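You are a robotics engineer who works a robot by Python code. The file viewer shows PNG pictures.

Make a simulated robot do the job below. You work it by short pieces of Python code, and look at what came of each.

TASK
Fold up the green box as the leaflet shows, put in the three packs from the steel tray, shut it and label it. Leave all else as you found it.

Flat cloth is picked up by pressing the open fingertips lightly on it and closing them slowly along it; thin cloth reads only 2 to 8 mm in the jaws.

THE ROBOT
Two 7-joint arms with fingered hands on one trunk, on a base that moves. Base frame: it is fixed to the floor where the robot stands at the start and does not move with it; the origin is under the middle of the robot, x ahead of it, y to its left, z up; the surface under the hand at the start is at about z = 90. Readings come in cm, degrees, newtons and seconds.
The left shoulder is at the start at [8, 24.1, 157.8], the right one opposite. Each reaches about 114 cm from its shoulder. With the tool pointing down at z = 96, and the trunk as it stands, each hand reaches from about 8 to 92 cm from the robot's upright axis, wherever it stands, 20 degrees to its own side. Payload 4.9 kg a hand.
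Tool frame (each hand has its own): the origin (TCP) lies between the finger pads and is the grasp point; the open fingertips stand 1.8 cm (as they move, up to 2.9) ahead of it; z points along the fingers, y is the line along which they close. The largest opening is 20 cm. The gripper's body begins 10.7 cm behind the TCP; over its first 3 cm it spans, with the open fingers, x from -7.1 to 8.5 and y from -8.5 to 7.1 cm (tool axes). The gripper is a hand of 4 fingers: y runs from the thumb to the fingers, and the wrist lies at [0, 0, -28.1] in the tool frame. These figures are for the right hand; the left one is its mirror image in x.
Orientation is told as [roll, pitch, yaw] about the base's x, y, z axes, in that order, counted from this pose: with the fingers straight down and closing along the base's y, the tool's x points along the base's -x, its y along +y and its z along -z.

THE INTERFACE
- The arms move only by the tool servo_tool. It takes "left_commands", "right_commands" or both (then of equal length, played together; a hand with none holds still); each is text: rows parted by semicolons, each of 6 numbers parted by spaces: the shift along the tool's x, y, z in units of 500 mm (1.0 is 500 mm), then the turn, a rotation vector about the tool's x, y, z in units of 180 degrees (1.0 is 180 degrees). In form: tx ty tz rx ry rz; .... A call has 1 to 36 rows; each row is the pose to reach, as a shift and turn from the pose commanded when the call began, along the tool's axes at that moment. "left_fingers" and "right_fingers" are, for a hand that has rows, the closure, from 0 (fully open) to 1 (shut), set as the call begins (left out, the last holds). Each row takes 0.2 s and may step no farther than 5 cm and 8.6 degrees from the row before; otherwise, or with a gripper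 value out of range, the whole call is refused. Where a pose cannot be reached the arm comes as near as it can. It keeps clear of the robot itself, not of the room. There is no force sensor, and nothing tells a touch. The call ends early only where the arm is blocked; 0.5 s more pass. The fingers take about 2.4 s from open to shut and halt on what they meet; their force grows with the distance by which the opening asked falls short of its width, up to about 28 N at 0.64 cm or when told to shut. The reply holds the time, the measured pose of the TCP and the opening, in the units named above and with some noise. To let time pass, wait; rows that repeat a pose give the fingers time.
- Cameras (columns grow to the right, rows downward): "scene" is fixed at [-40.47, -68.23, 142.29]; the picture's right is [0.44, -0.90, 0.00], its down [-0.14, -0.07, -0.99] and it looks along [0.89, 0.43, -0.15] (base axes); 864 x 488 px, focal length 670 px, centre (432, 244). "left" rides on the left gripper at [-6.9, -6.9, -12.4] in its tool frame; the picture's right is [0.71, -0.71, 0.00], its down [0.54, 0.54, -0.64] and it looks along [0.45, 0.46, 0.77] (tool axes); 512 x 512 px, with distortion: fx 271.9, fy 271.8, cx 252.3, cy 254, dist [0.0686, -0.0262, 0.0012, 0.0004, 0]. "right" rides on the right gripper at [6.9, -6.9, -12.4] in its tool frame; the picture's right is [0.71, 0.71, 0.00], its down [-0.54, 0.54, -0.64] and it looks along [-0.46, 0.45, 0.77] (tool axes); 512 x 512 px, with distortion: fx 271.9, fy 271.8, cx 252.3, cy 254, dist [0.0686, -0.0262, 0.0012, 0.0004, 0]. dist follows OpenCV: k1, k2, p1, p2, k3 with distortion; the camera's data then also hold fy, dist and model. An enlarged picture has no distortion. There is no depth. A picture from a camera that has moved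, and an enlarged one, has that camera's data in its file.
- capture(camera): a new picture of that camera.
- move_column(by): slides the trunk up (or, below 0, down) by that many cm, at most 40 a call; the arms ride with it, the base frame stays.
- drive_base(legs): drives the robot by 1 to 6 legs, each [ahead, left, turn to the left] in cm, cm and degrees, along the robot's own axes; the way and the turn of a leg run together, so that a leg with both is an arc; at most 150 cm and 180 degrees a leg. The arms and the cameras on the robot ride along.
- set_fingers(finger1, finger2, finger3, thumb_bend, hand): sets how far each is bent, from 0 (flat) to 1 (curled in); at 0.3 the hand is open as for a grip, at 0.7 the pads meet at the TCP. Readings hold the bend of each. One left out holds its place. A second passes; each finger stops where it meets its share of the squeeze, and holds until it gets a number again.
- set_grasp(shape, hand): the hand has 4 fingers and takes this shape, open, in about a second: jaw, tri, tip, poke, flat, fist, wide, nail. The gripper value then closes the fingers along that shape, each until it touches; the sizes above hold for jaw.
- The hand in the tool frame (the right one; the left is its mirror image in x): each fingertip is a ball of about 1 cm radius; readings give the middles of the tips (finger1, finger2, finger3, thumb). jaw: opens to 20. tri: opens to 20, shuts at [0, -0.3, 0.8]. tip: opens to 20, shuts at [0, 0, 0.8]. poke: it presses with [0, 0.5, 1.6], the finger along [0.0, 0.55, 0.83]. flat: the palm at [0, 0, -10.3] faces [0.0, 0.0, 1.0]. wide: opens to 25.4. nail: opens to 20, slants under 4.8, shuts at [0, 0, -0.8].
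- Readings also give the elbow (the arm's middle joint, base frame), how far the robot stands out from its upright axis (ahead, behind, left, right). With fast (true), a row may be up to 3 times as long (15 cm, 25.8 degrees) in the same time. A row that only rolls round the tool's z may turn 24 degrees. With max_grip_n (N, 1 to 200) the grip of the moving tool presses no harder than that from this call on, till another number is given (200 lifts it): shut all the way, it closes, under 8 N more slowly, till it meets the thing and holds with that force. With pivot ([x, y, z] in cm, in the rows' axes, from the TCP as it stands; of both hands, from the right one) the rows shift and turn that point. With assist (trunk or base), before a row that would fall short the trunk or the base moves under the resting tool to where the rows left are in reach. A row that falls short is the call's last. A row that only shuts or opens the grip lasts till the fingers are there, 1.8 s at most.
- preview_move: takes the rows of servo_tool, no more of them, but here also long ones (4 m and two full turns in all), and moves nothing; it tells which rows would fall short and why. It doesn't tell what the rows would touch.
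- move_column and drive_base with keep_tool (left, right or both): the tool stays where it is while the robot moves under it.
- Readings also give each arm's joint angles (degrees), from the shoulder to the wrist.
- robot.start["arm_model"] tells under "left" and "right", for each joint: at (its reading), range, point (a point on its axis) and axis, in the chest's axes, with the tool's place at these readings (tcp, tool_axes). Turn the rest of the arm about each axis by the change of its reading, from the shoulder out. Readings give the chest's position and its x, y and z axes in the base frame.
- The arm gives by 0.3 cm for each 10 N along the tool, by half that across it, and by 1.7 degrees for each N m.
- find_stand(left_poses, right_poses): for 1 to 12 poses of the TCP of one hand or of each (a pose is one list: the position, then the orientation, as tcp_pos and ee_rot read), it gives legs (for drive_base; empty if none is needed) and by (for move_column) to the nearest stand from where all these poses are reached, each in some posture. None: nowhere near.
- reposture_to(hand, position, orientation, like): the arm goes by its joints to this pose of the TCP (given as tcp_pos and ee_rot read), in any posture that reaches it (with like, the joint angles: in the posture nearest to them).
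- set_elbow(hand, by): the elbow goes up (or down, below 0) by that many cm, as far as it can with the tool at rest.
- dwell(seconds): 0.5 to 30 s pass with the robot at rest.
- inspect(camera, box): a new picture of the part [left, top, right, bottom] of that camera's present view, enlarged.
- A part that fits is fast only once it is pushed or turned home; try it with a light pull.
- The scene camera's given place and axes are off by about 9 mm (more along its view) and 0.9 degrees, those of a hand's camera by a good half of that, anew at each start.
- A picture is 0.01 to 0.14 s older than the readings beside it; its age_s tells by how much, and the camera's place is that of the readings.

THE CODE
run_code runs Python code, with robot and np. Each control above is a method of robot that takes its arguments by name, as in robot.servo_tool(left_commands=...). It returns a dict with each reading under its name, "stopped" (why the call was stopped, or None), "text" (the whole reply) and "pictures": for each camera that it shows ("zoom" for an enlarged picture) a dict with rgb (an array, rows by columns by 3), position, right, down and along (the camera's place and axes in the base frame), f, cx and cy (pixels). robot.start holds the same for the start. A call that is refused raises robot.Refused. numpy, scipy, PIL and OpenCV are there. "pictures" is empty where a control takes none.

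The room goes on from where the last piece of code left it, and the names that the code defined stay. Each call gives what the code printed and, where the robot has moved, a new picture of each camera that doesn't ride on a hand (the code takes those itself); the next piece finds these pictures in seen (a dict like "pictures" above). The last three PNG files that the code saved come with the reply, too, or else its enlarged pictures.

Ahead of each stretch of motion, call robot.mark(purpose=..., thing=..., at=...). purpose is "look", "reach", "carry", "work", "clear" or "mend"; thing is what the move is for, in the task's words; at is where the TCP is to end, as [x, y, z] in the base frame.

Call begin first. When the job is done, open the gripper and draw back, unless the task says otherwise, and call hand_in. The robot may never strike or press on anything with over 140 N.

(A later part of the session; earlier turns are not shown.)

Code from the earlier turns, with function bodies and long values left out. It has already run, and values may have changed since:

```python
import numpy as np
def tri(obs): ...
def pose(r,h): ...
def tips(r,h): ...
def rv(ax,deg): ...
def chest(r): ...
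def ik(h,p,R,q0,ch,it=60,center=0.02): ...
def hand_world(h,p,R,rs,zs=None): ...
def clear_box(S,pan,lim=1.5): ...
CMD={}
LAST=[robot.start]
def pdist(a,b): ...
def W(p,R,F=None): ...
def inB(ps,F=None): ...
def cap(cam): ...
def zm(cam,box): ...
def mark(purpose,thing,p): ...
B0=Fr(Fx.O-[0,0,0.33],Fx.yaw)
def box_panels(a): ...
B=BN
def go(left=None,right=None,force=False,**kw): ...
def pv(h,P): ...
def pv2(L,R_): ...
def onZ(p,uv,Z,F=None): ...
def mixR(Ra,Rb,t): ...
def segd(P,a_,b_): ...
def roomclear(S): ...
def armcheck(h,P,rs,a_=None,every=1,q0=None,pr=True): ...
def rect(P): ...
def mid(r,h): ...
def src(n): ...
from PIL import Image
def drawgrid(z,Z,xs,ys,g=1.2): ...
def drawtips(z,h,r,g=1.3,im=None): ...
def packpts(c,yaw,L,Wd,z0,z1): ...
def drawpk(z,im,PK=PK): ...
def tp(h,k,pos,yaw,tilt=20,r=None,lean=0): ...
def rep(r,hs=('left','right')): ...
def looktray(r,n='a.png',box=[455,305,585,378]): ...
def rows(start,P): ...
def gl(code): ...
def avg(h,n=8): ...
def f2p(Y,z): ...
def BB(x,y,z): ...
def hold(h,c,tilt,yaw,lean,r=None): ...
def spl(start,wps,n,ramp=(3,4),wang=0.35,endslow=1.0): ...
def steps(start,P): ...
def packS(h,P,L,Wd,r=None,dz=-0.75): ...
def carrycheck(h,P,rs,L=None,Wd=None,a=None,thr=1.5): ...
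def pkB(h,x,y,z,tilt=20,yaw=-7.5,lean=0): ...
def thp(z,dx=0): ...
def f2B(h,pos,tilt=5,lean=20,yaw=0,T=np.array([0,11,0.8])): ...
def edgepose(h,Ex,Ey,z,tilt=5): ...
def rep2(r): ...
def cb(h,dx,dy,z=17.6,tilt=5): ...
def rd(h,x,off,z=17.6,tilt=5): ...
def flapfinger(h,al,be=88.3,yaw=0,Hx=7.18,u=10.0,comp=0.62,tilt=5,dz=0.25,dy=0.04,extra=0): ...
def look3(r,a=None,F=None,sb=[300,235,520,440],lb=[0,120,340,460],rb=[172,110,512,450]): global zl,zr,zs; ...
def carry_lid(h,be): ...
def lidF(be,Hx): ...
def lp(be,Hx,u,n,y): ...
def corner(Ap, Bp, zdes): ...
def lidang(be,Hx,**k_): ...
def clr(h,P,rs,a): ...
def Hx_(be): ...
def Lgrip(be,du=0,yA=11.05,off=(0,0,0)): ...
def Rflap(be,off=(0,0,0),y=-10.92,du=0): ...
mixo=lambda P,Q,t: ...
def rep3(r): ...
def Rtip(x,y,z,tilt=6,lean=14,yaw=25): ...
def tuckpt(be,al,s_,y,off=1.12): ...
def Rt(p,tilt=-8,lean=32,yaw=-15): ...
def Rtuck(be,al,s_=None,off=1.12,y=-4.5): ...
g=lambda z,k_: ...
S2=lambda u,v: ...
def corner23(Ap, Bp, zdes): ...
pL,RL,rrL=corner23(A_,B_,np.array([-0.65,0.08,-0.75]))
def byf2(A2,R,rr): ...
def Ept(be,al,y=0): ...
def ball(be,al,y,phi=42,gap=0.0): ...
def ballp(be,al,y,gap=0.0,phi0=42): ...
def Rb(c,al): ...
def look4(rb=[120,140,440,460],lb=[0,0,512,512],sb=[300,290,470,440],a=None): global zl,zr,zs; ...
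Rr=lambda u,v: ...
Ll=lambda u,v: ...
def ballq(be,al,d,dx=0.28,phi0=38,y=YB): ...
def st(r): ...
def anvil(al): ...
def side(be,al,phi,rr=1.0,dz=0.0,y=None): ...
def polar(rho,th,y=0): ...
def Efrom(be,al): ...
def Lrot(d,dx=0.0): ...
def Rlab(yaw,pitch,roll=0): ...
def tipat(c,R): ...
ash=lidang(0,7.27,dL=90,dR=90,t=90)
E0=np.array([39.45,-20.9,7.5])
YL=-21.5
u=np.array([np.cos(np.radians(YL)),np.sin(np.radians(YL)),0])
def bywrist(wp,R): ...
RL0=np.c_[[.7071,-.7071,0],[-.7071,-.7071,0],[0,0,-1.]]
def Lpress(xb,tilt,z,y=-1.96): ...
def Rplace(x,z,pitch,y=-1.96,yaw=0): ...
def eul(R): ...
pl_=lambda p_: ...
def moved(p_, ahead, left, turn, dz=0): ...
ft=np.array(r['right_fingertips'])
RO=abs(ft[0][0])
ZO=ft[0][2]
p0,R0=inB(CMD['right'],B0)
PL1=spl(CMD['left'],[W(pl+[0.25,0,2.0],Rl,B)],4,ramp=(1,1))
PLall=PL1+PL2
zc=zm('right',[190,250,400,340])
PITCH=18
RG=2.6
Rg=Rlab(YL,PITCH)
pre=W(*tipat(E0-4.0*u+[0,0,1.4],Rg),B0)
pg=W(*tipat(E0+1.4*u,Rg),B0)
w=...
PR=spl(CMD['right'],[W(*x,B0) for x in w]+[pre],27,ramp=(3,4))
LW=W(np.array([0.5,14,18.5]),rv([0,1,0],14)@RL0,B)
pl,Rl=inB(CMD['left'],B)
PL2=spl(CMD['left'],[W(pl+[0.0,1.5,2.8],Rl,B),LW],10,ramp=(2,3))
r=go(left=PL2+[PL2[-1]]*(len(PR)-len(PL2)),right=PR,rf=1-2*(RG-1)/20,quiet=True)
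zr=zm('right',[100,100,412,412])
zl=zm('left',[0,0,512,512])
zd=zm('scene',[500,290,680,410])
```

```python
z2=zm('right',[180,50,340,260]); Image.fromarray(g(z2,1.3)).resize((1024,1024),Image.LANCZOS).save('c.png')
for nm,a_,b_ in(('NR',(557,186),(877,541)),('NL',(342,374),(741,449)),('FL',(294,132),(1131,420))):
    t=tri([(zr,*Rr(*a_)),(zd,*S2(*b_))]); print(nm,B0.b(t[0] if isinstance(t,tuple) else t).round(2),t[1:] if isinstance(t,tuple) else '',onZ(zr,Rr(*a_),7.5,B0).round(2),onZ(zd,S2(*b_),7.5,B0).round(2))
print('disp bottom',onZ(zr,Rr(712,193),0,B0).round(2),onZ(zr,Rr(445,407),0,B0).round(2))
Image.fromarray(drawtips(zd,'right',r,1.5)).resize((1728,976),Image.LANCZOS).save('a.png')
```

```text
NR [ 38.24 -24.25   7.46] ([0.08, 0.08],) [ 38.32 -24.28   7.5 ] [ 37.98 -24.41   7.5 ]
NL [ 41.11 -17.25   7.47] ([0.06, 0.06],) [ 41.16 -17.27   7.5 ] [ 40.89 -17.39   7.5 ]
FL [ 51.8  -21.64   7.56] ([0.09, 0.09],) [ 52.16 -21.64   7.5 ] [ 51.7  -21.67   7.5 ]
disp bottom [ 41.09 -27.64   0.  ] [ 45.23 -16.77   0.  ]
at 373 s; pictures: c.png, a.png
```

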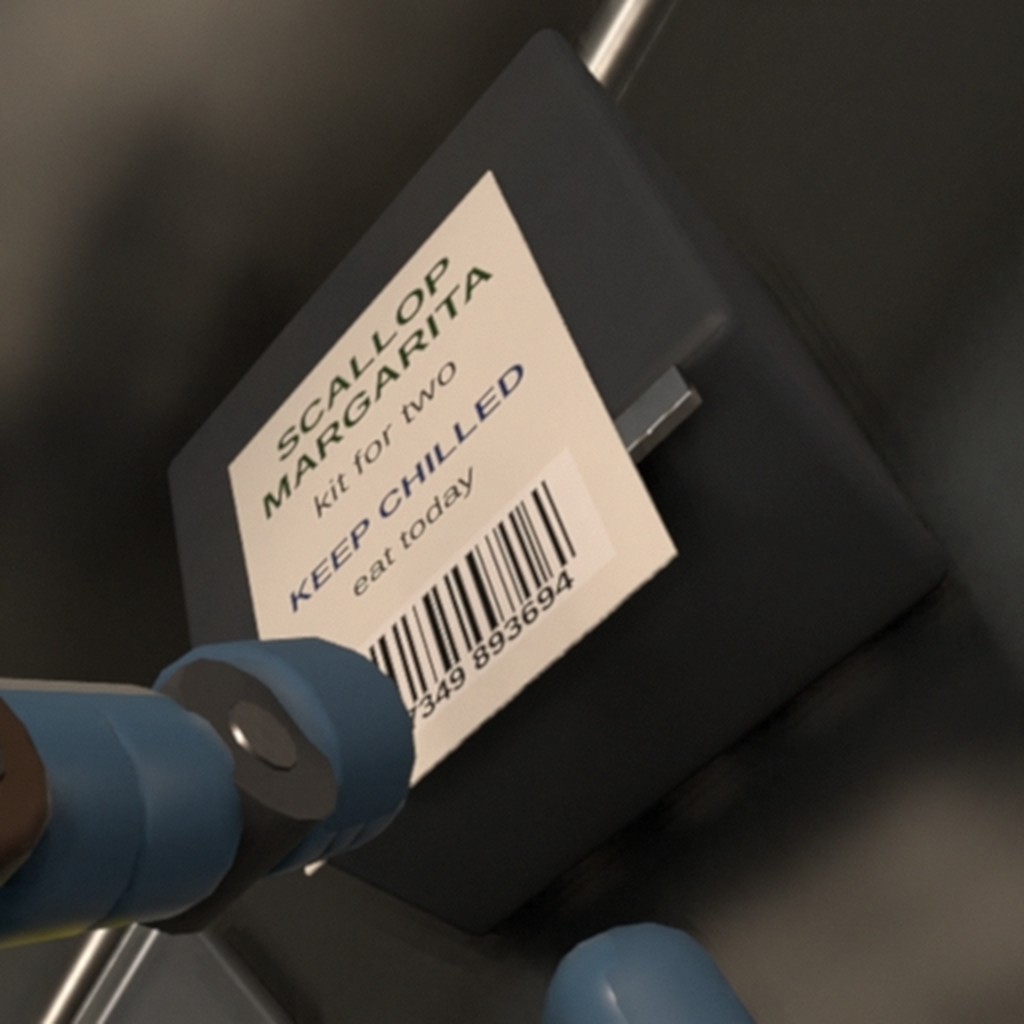

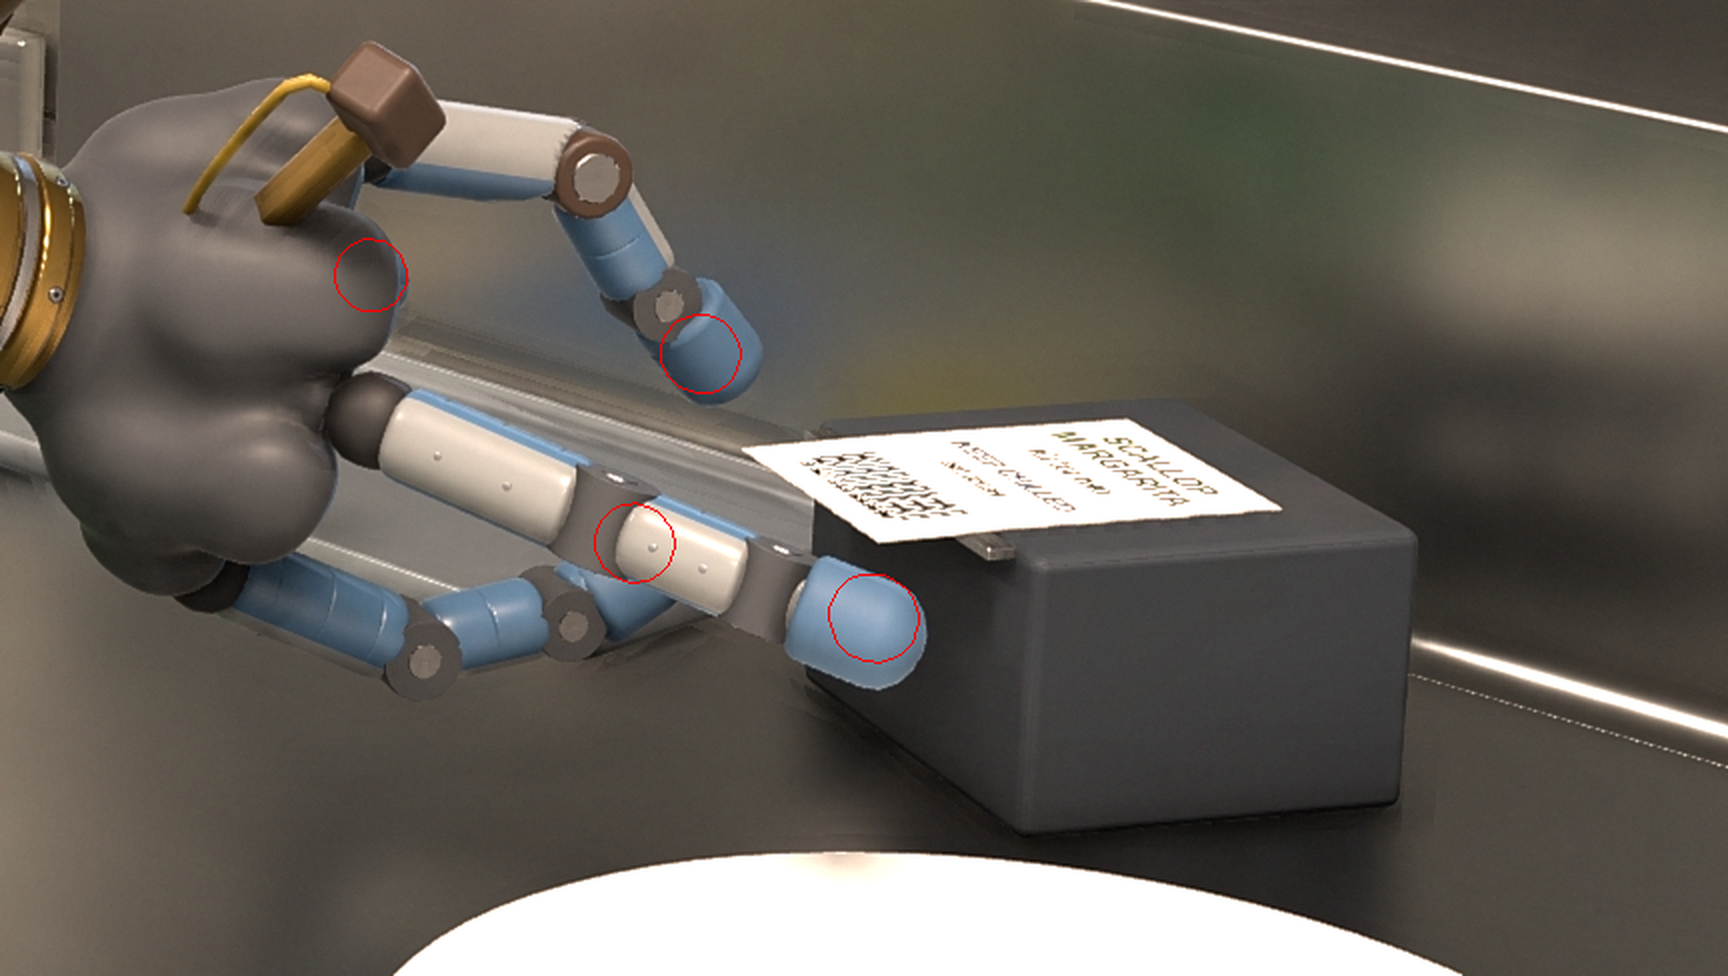

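```python
E0=np.array([39.7,-20.77,7.47]); YL=-22.2; u=np.array([np.cos(np.radians(YL)),np.sin(np.radians(YL)),0]); Rg=Rlab(YL,PITCH)
pg=W(*tipat(E0+1.3*u+[0,0,0.25],Rg),B0); mid=W(*tipat(E0-1.4*u+[0,0,0.55],Rg),B0)
P=spl(CMD['right'],[mid,pg],7,ramp=(2,3)); print(steps(CMD['right'],P))
mark('reach','label',pg[0])
r=go(right=P,quiet=True); print(r['stopped'],np.round(B0.b(tips(r,'right')),2)[[1,3]])
z1=zm('right',[150,80,370,300]); zd1=zm('scene',[555,315,665,385])
tp=B0.b(tips(r,'right')); c=(tp[1]+tp[3])/2-E0; print('along',(c@u).round(2),'up',c[2].round(2))
Image.fromarray(g(z1,1.3)).resize((896,896),Image.LANCZOS).save('b.png'); Image.fromarray(drawtips(zd1,'right',r,1.5)).resize((1512,854),Image.LANCZOS).save('a.png')
```

```text
[1.3 0.3]
None [[ 40.38 -20.97   5.19]
 [ 41.81 -21.55  10.15]]
along 1.47 up 0.2
at 374 s; pictures: scene, b.png, a.png
```

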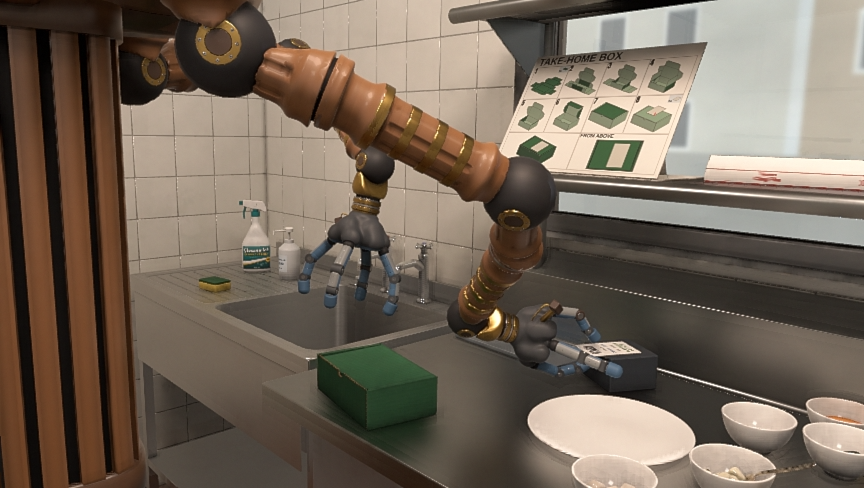

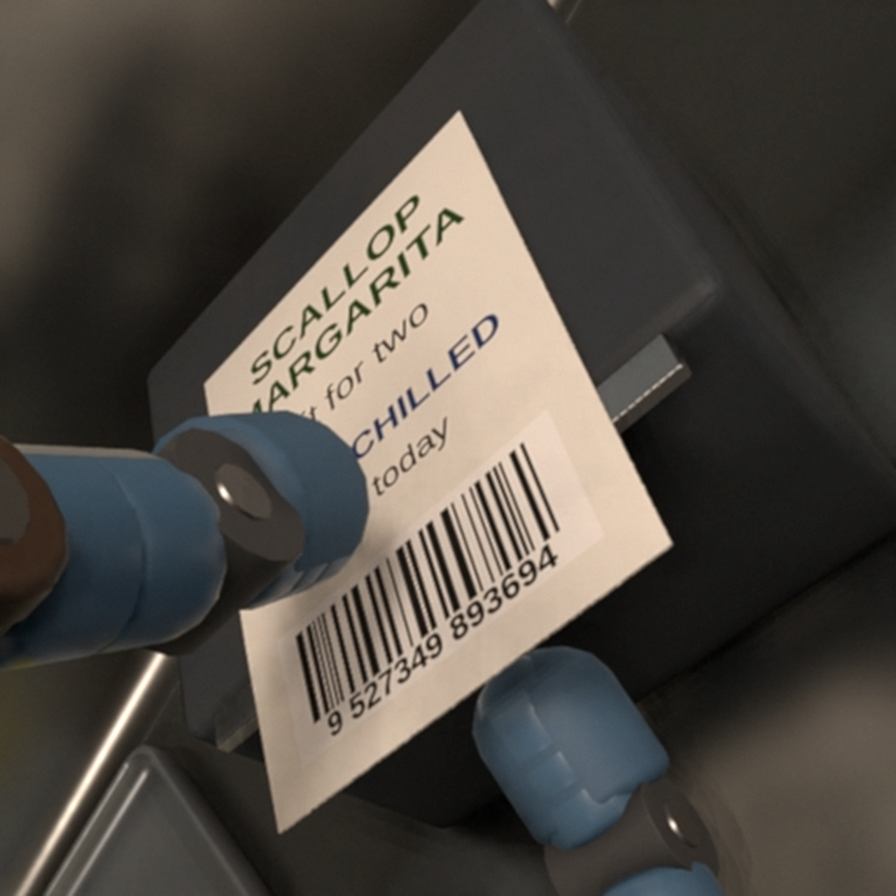

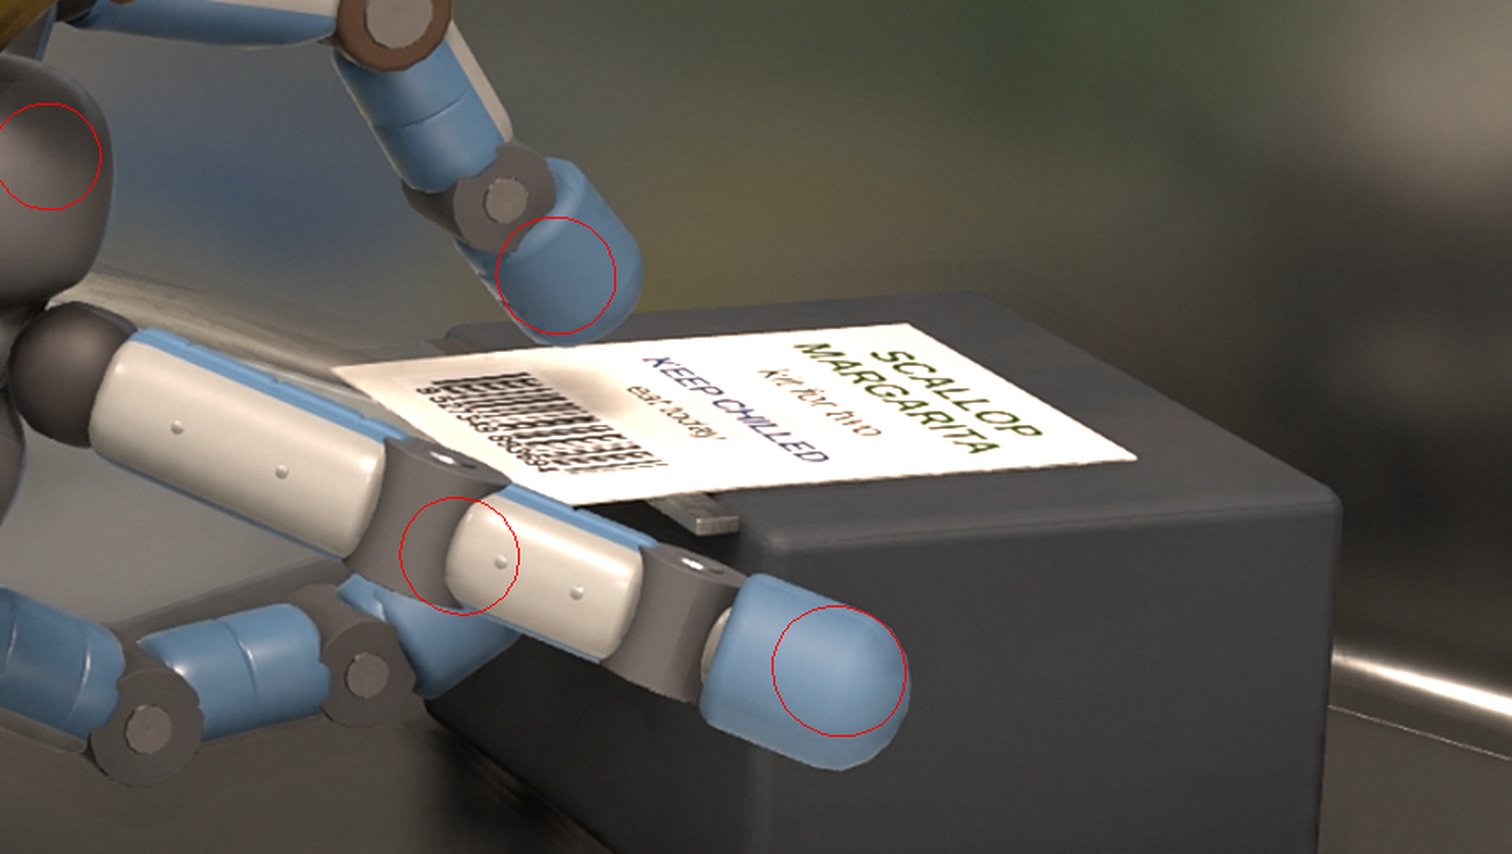

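```python
r=go(right=[CMD['right']],rf=1.0,max_grip_n=10,quiet=True); print(r['stopped'],r['clock'],r['right_gripper_width'],r['right_fingertips'],r['right_bend'],np.round(B0.b(tips(r,'right')),2)[[1,3]])
def looklab(rb=[150,80,370,300],sb=[555,315,665,385],gs=1.4):
    global z1,zd1
    z1=zm('right',rb); zd1=zm('scene',sb)
    Image.fromarray(g(z1,1.3)).resize((896,896),Image.LANCZOS).save('b.png'); Image.fromarray(g(zd1,gs)).resize((1512,854),Image.LANCZOS).save('a.png')
looklab()
```

```text
None 376.2 0.02 [[14.3, 0.07, -1.0], [-0.04, 0.86, 0.71], [-14.15, -0.1, -1.02], [0.07, -0.85, 0.84]] [0.0, 0.71, 0.0, 0.7] [[ 40.75 -21.18   7.03]
 [ 41.31 -21.53   8.62]]
at 376 s; pictures: scene, b.png, a.png
```

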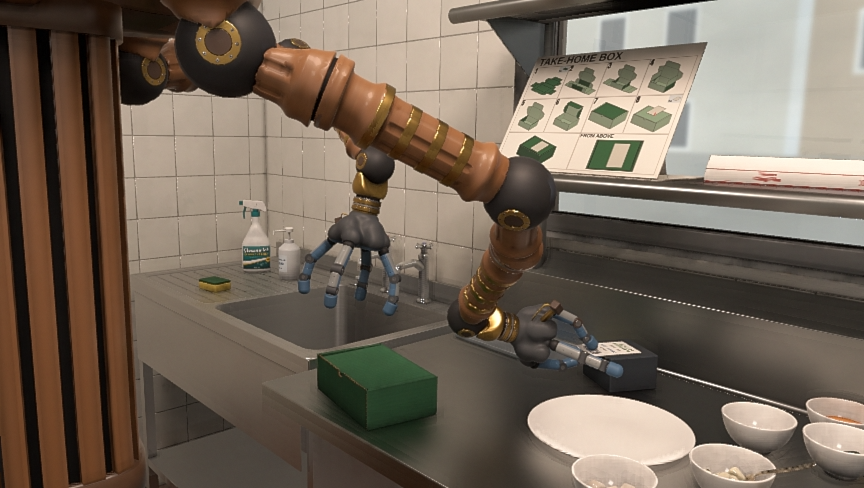

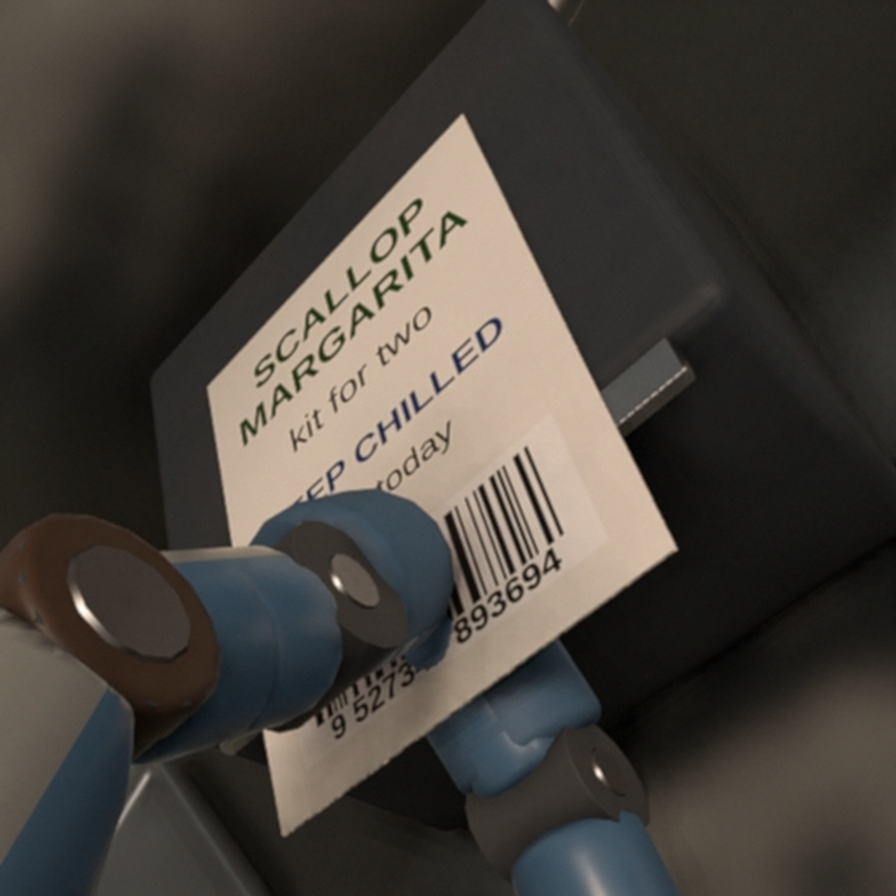

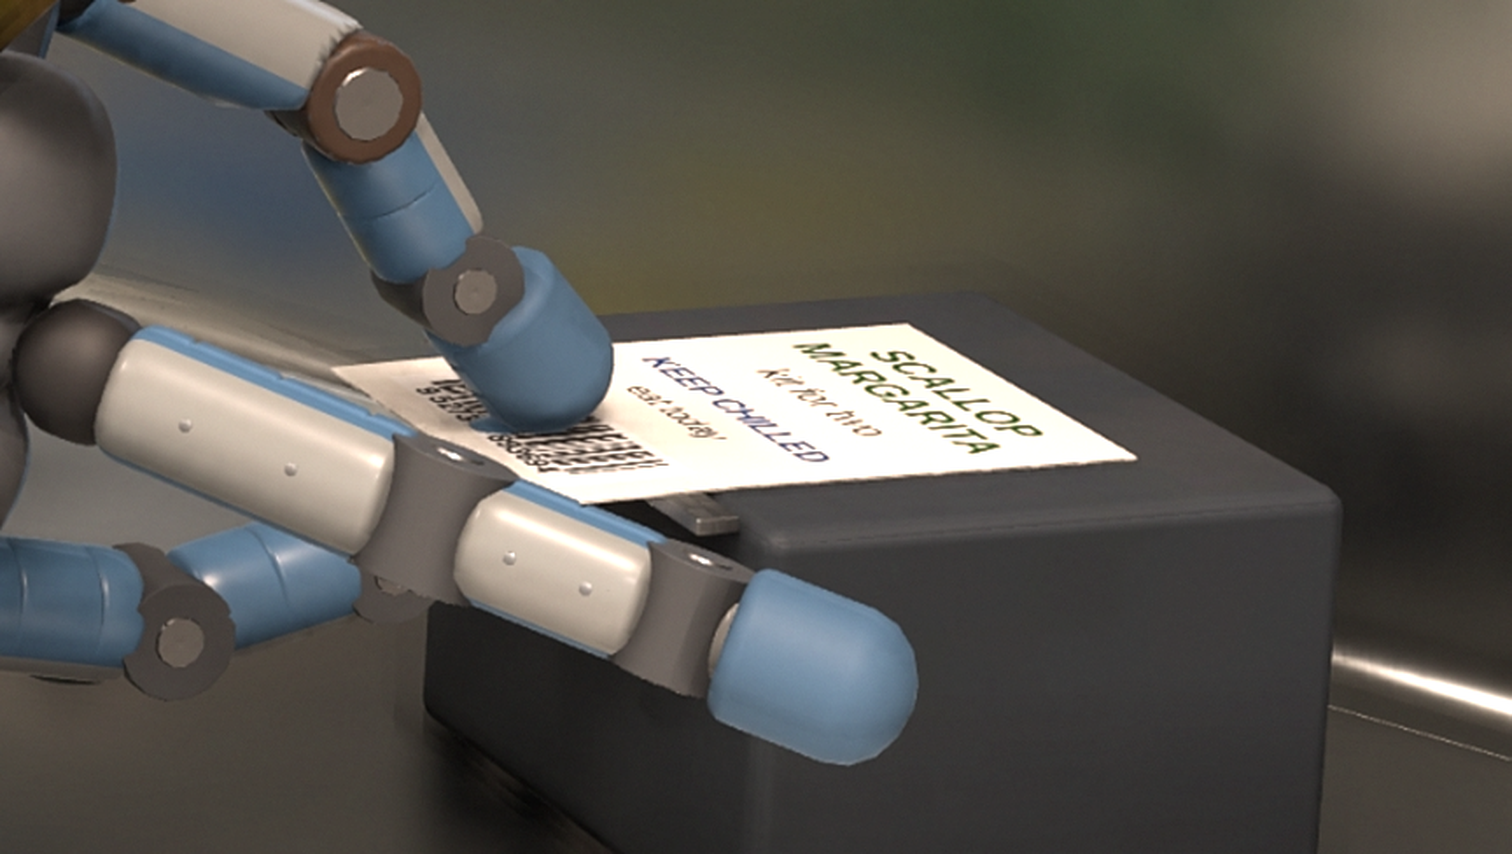

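```python
pg0,Rg0=inB(CMD['right'],B0)
w=[(pg0+[0,0,1.2]-0.05*u,Rg0),(pg0+[0,0,3.2]-0.5*u,Rg0),(pg0+[0,0,6.5]-3.0*u,Rg0)]
P=spl(CMD['right'],[W(*x,B0) for x in w],10,ramp=(3,2)); print(steps(CMD['right'],P),pv('right',P))
mark('carry','label',P[-1][0])
r=go(right=P,quiet=True); print(r['stopped'],r['clock'],r['right_gripper_width'],r['right_fingertips'],np.round(B0.b(tips(r,'right')),2)[[1,3]])
looklab(sb=[530,295,680,395])
```

```text
[1. 0.] every row is in reach
None 378.7 0.02 [[11.54, -0.04, 0.6], [-0.17, 1.2, 0.87], [-11.55, -0.03, 0.61], [-0.08, -0.25, 0.52]] [[ 37.99 -19.86  13.07]
 [ 38.06 -20.    14.55]]
at 379 s; pictures: scene, b.png, a.png
```

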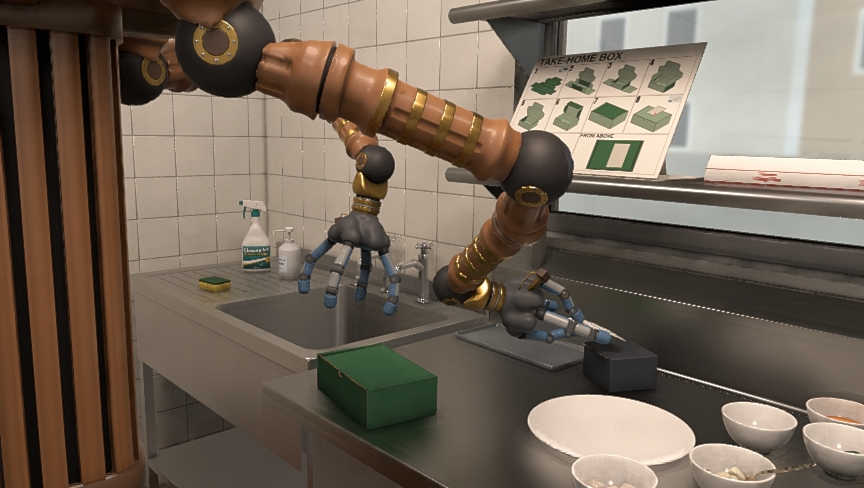

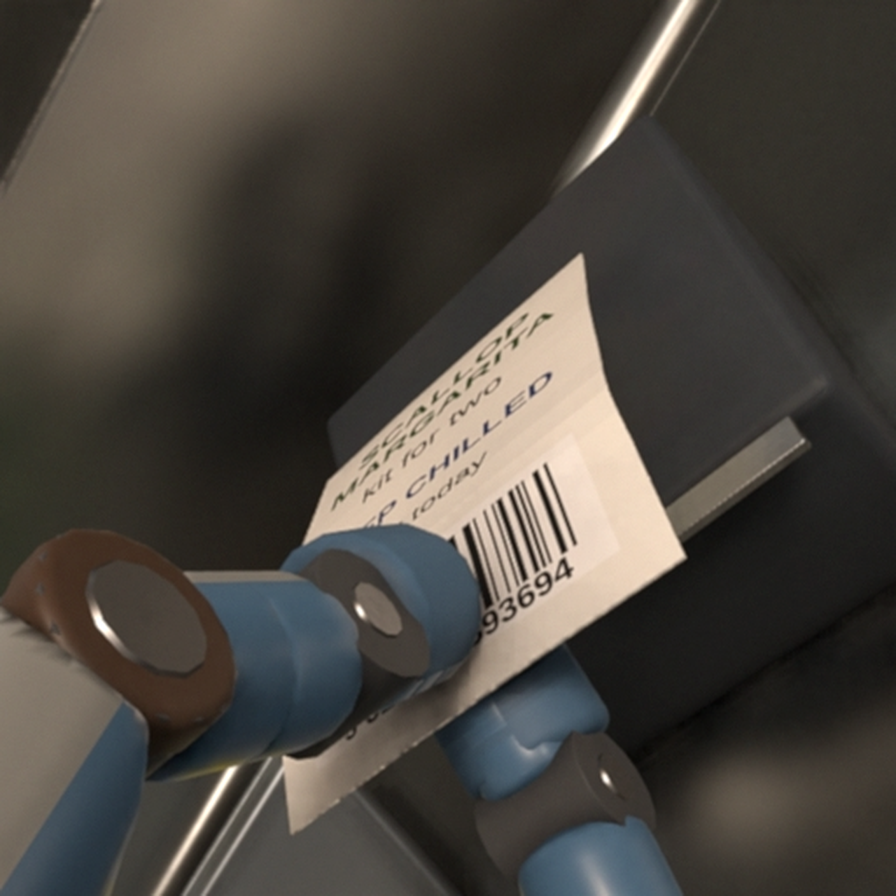

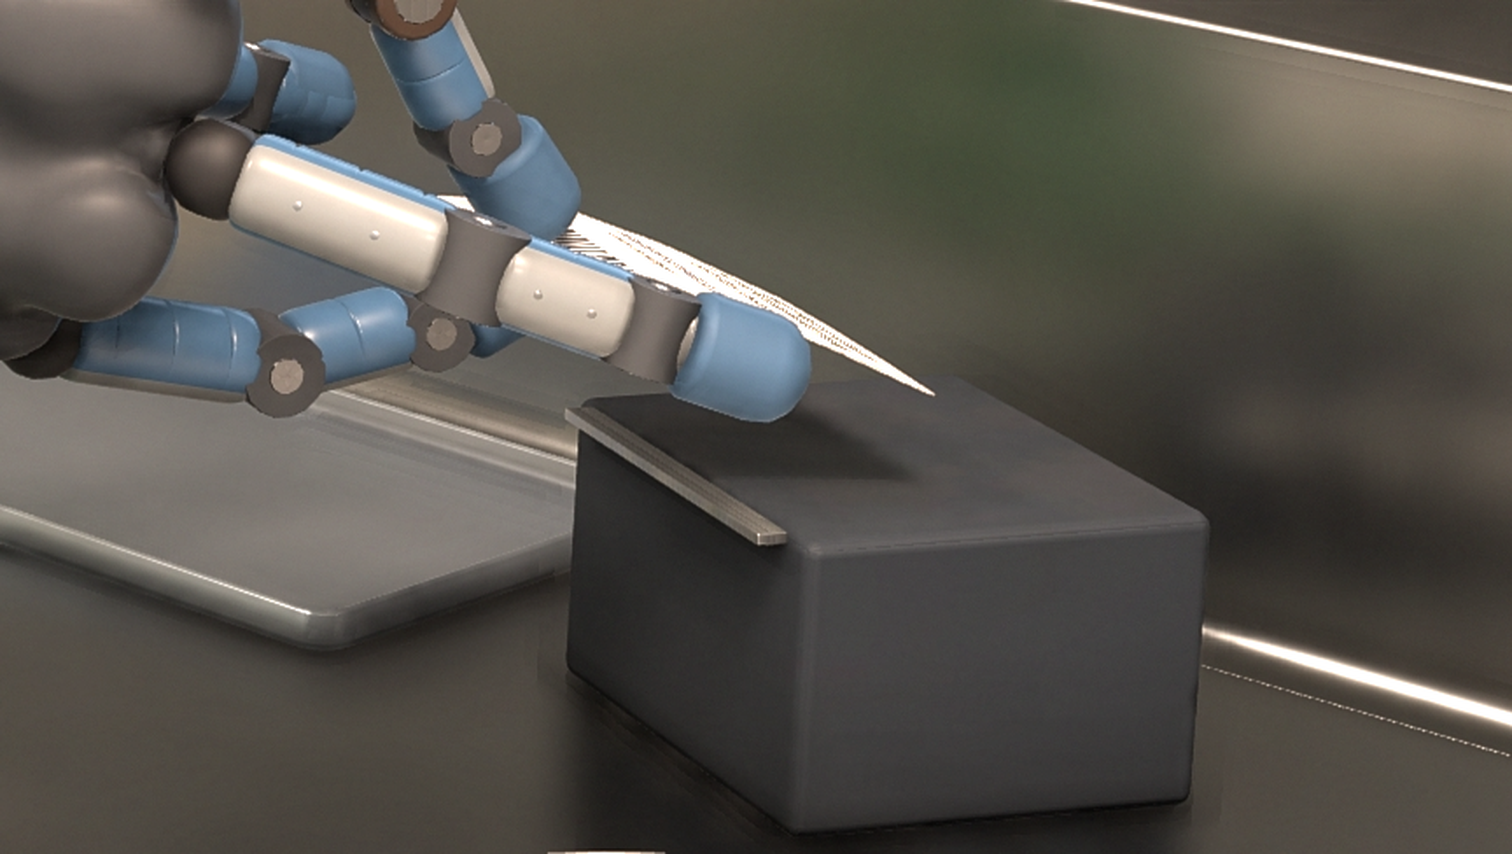

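```python
rr_=robot.capture(camera='left'); print({k_:rr_.get(k_) for k_ in('clock','right_fingertips','right_bend','right_gripper_width')})
Z=lambda u_,v_:(u_/1.75,v_/1.75)
for nm,a_,b_ in(('FR',(583,254),(935,394)),('NL',(293,833),(438,197))):
    t=tri([(z1,*Z(*a_)),(zd1,*Z(*b_))]); Pw=t[0]; pr_,Rr_=pose(r,'right'); print(nm,B0.b(Pw).round(2),t[1:],'tool',(Rr_.T@(Pw-pr_)).round(2))
pl_=cap('left'); pr2=cap('right')
Image.fromarray(np.hstack([g(pl_,1.4),g(pr2,1.4)])).resize((1792,896),Image.LANCZOS).save('b.png')
S0_=robot.start['pictures']; Image.fromarray(np.hstack([g(S0_['left'],1.3),g(S0_['right'],1.3)])).resize((1792,896),Image.LANCZOS).save('c.png')
print(robot.start['stands out'],robot.start['robot x, y, heading'],r['robot x, y, heading'],r['stands out'])
```

```text
{'clock': None, 'right_fingertips': None, 'right_bend': None, 'right_gripper_width': None}
FR [ 45.42 -27.14  10.25] ([0.09, 0.09],) tool [ 3.79  0.89 10.89]
NL [ 39.3  -16.04  13.37] ([0.3, 0.3],) tool [-4.2   1.    0.56]
[80.3, 30.0, 43.0, 56.9] [-0.05, -0.31, 0.4] [31.83, 22.42, -26.3] [88.1, 30.0, 49.5, 53.5]
at 379 s; pictures: b.png, c.png
```

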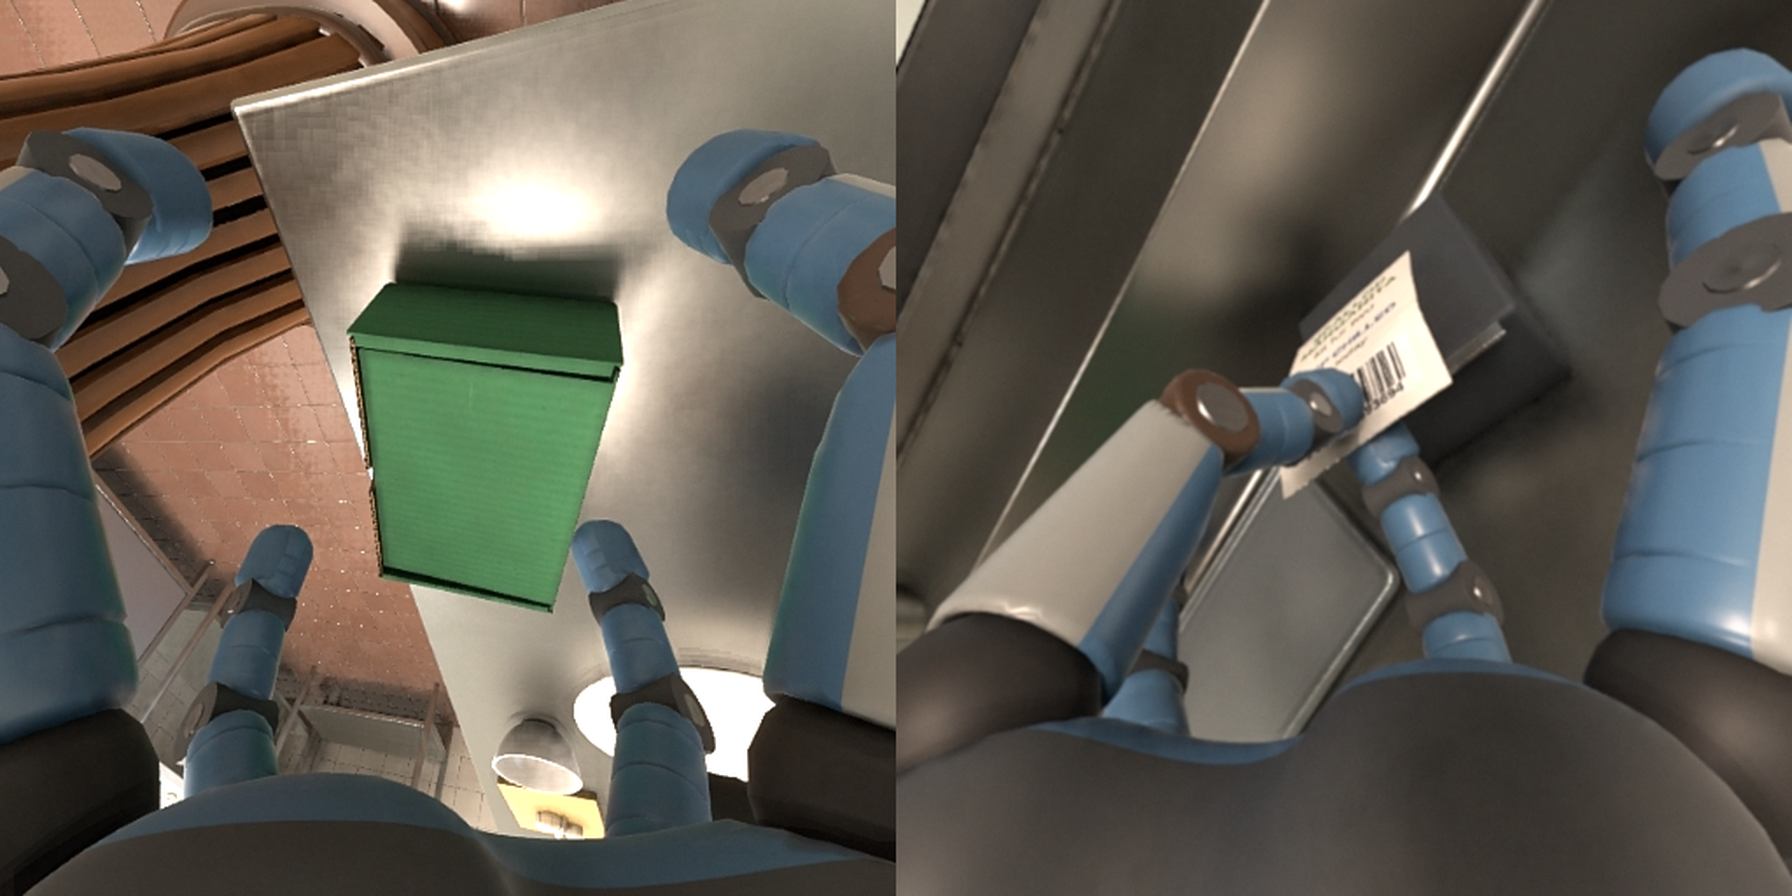

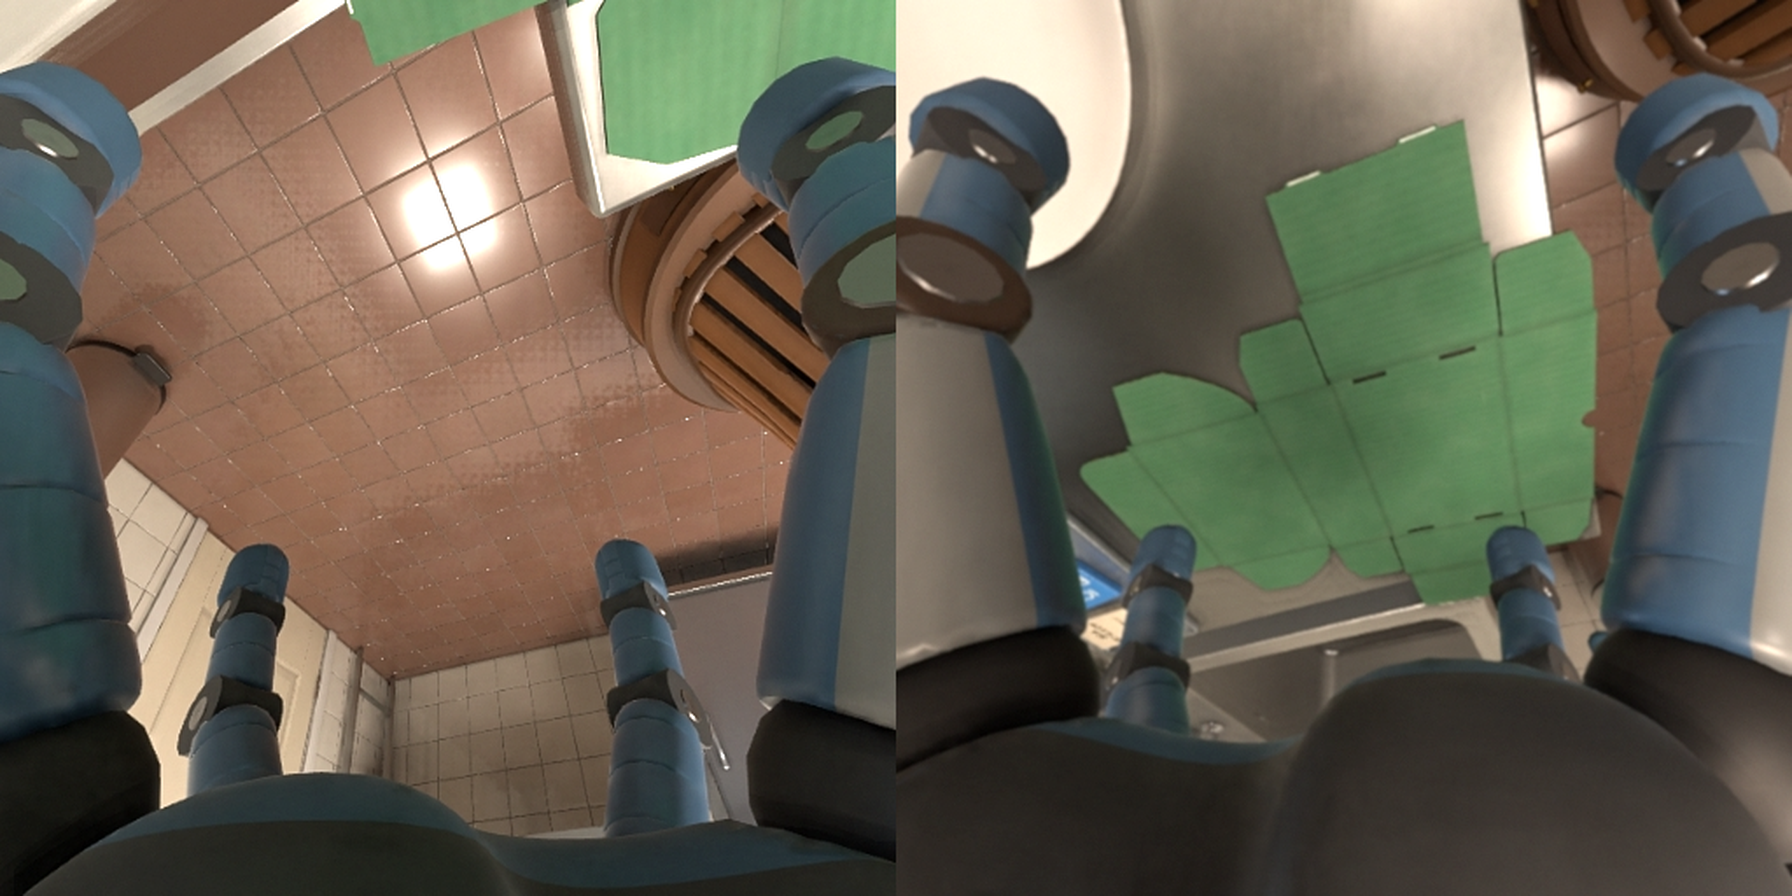

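```python
ch=chest(r); ql=np.array(r['left_joint angles']); qr=np.array(r['right_joint angles']); print(ql,qr,r['chest position'],r['trunk travel left (down, up)'])
bx,by,bh=r['robot x, y, heading']
for mv in[(-24,0,0),(-27,0,0),(-26,2,-6),(-26,5,-8),(-28,4,-10)]:
    Rb_=rv([0,0,1],bh); c=np.array([bx,by,0]); c2=c+Rb_@np.array([mv[0],mv[1],0]); ph=c2+rv([0,0,1],mv[2])@(CMD['right'][0]-c)
    print(mv,'hand rides to',B0.b(ph).round(0))
    for nm,h,p_,q_ in(('Lw','left',CMD['left'],ql),('Lp','left',Lpress(4,18,9),ql),('Rp','right',Rplace(-3.7,11.0,20),qr),('Rback','right',Rplace(-9,12.5,24),qr)):
        pm=moved(p_,*mv); o=ik(h,*pm,q_,ch,it=150,center=0.0); J=o[3]; print('  ',nm,o[0].round(0),round(o[1],1),'wrist to axis',np.hypot(*(J[5][:2]-[bx,by])).round(0))
```

```text
[  26.8  100.7 -122.5  121.7   97.6  -58.1  -54.7] [  33.3   73.6 -128.2   96.4   -5.   -87.4  -54.9] [32.37, 22.06, 152.54] [-54.4, 29.6]
(-24, 0, 0) hand rides to [ 13. -20.  14.]
   Lw [  19.   94. -118.   79.  111.  -72.  -88.] 0.0 wrist to axis 76.0
   Lp [  -3.   82. -116.   52.  114.  -77.  -91.] 0.0 wrist to axis 78.0
   Rp [  36.   59. -134.  114.  -25.  -97.  -66.] 0.0 wrist to axis 36.0
   Rback [  37.   59. -135.  122.  -23. -102.  -69.] 0.0 wrist to axis 32.0
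(-27, 0, 0) hand rides to [ 10. -20.  14.]
   Lw [  17.   92. -118.   72.  112.  -75.  -93.] 0.0 wrist to axis 79.0
   Lp [  -7.   80. -115.   40.  115.  -80.  -98.] 0.0 wrist to axis 81.0
   Rp [  33.   62. -133.  111.  -21.  -94.  -64.] 0.0 wrist to axis 39.0
   Rback [  35.   62. -133.  120.  -19. -100.  -67.] 0.0 wrist to axis 35.0
(-26, 2, -6) hand rides to [  9. -27.  14.]
   Lw [  24.   94. -119.   79.  112.  -72.  -88.] 0.0 wrist to axis 78.0
   Lp [   2.   82. -117.   51.  115.  -76.  -91.] 0.0 wrist to axis 80.0
   Rp [  29.   63. -132.  111.  -21.  -92.  -64.] 0.0 wrist to axis 39.0
   Rback [  31.   62. -133.  119.  -20.  -97.  -68.] 0.0 wrist to axis 34.0
(-26, 5, -8) hand rides to [  7. -26.  14.]
   Lw [  24.   94. -119.   79.  113.  -71.  -85.] 0.0 wrist to axis 77.0
   Lp [   1.   82. -117.   49.  115.  -77.  -90.] 0.0 wrist to axis 80.0
   Rp [  32.   63. -133.  111.  -23.  -88.  -65.] 0.0 wrist to axis 39.0
   Rback [  35.   62. -133.  120.  -22.  -93.  -70.] 0.0 wrist to axis 35.0
(-28, 4, -10) hand rides to [  4. -30.  14.]
   Lw [  26.   94. -119.   77.  113.  -72.  -88.] 0.0 wrist to axis 79.0
   Lp [   4.   81. -117.   48.  116.  -77.  -92.] 0.0 wrist to axis 82.0
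   Rp [  25.   65. -131.  107.  -19.  -87.  -63.] 0.0 wrist to axis 41.0
   Rback [  28.   65. -132.  116.  -17.  -92.  -66.] 0.0 wrist to axis 37.0
at 379 s; pictures: none, as the robot has not moved
```

```python
Rb_=rv([0,0,1],bh); dvec=Rb_@np.array([-24,0,0.])
for f in(0.5,0.75,1.0,1.05):
    p_=(CMD['right'][0]+f*dvec,CMD['right'][1]); S=hand_world('right',*p_,[11.5,1,11.5,1]); S=np.vstack([S,np.r_[p_[0]-28.1*p_[1][:,2],4.8]])
    Sb=np.c_[B.b(S[:,:3]),S[:,3]]; d=np.sqrt(np.maximum(abs(Sb[:,0])-7.4,0)**2+np.maximum(abs(Sb[:,1])-11.4,0)**2+np.maximum(Sb[:,2]-7.7,0)**2)-Sb[:,3]
    print(f,d.min().round(1),roomclear(np.c_[B0.b(S[:,:3]),S[:,3]]))
    assert d.min()>1.2
mark('carry','label',CMD['right'][0]+dvec)
r=robot.drive_base(legs=[[-24,0,0]],keep_tool='left'); LAST[0]=r
print(r['stopped'],r['clock'],r['robot x, y, heading'],r['right_fingertips'],r['left_joint angles'],r['right_joint angles'])
print('left off',pdist(CMD['left'],pose(r,'left')))
for h in('left','right'): CMD[h]=pose(r,h); print(h,inB(CMD[h],B)[0].round(2))
z1=zm('right',[150,80,370,300]); zl=zm('left',[100,100,440,440]); zd1=zm('scene',[300,270,560,440])
Image.fromarray(np.hstack([g(z1,1.3),g(zl,1.4)])).resize((1792,896),Image.LANCZOS).save('b.png'); Image.fromarray(g(zd1,1.4)).resize((1512,854),Image.LANCZOS).save('a.png')
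```

```text
0.5 7.1 {}
0.75 4.2 {}
1.0 2.8 {}
1.05 2.7 {}
None 384.1 [10.05, 33.03, -26.2] [[11.54, -0.04, 0.6], [-0.17, 1.2, 0.87], [-11.55, -0.03, 0.61], [0.04, -0.28, 0.53]] [19.5, 94.0, -118.4, 80.2, 110.9, -71.8, -87.3] [33.3, 73.5, -128.2, 96.3, -5.1, -87.5, -54.8]
left off (np.float64(0.2254320742101509), np.float64(0.2672401793231194))
left [ 0.63 14.03 18.32]
right [ 16.47 -15.02  14.43]
at 384 s; pictures: scene, b.png, a.png
```

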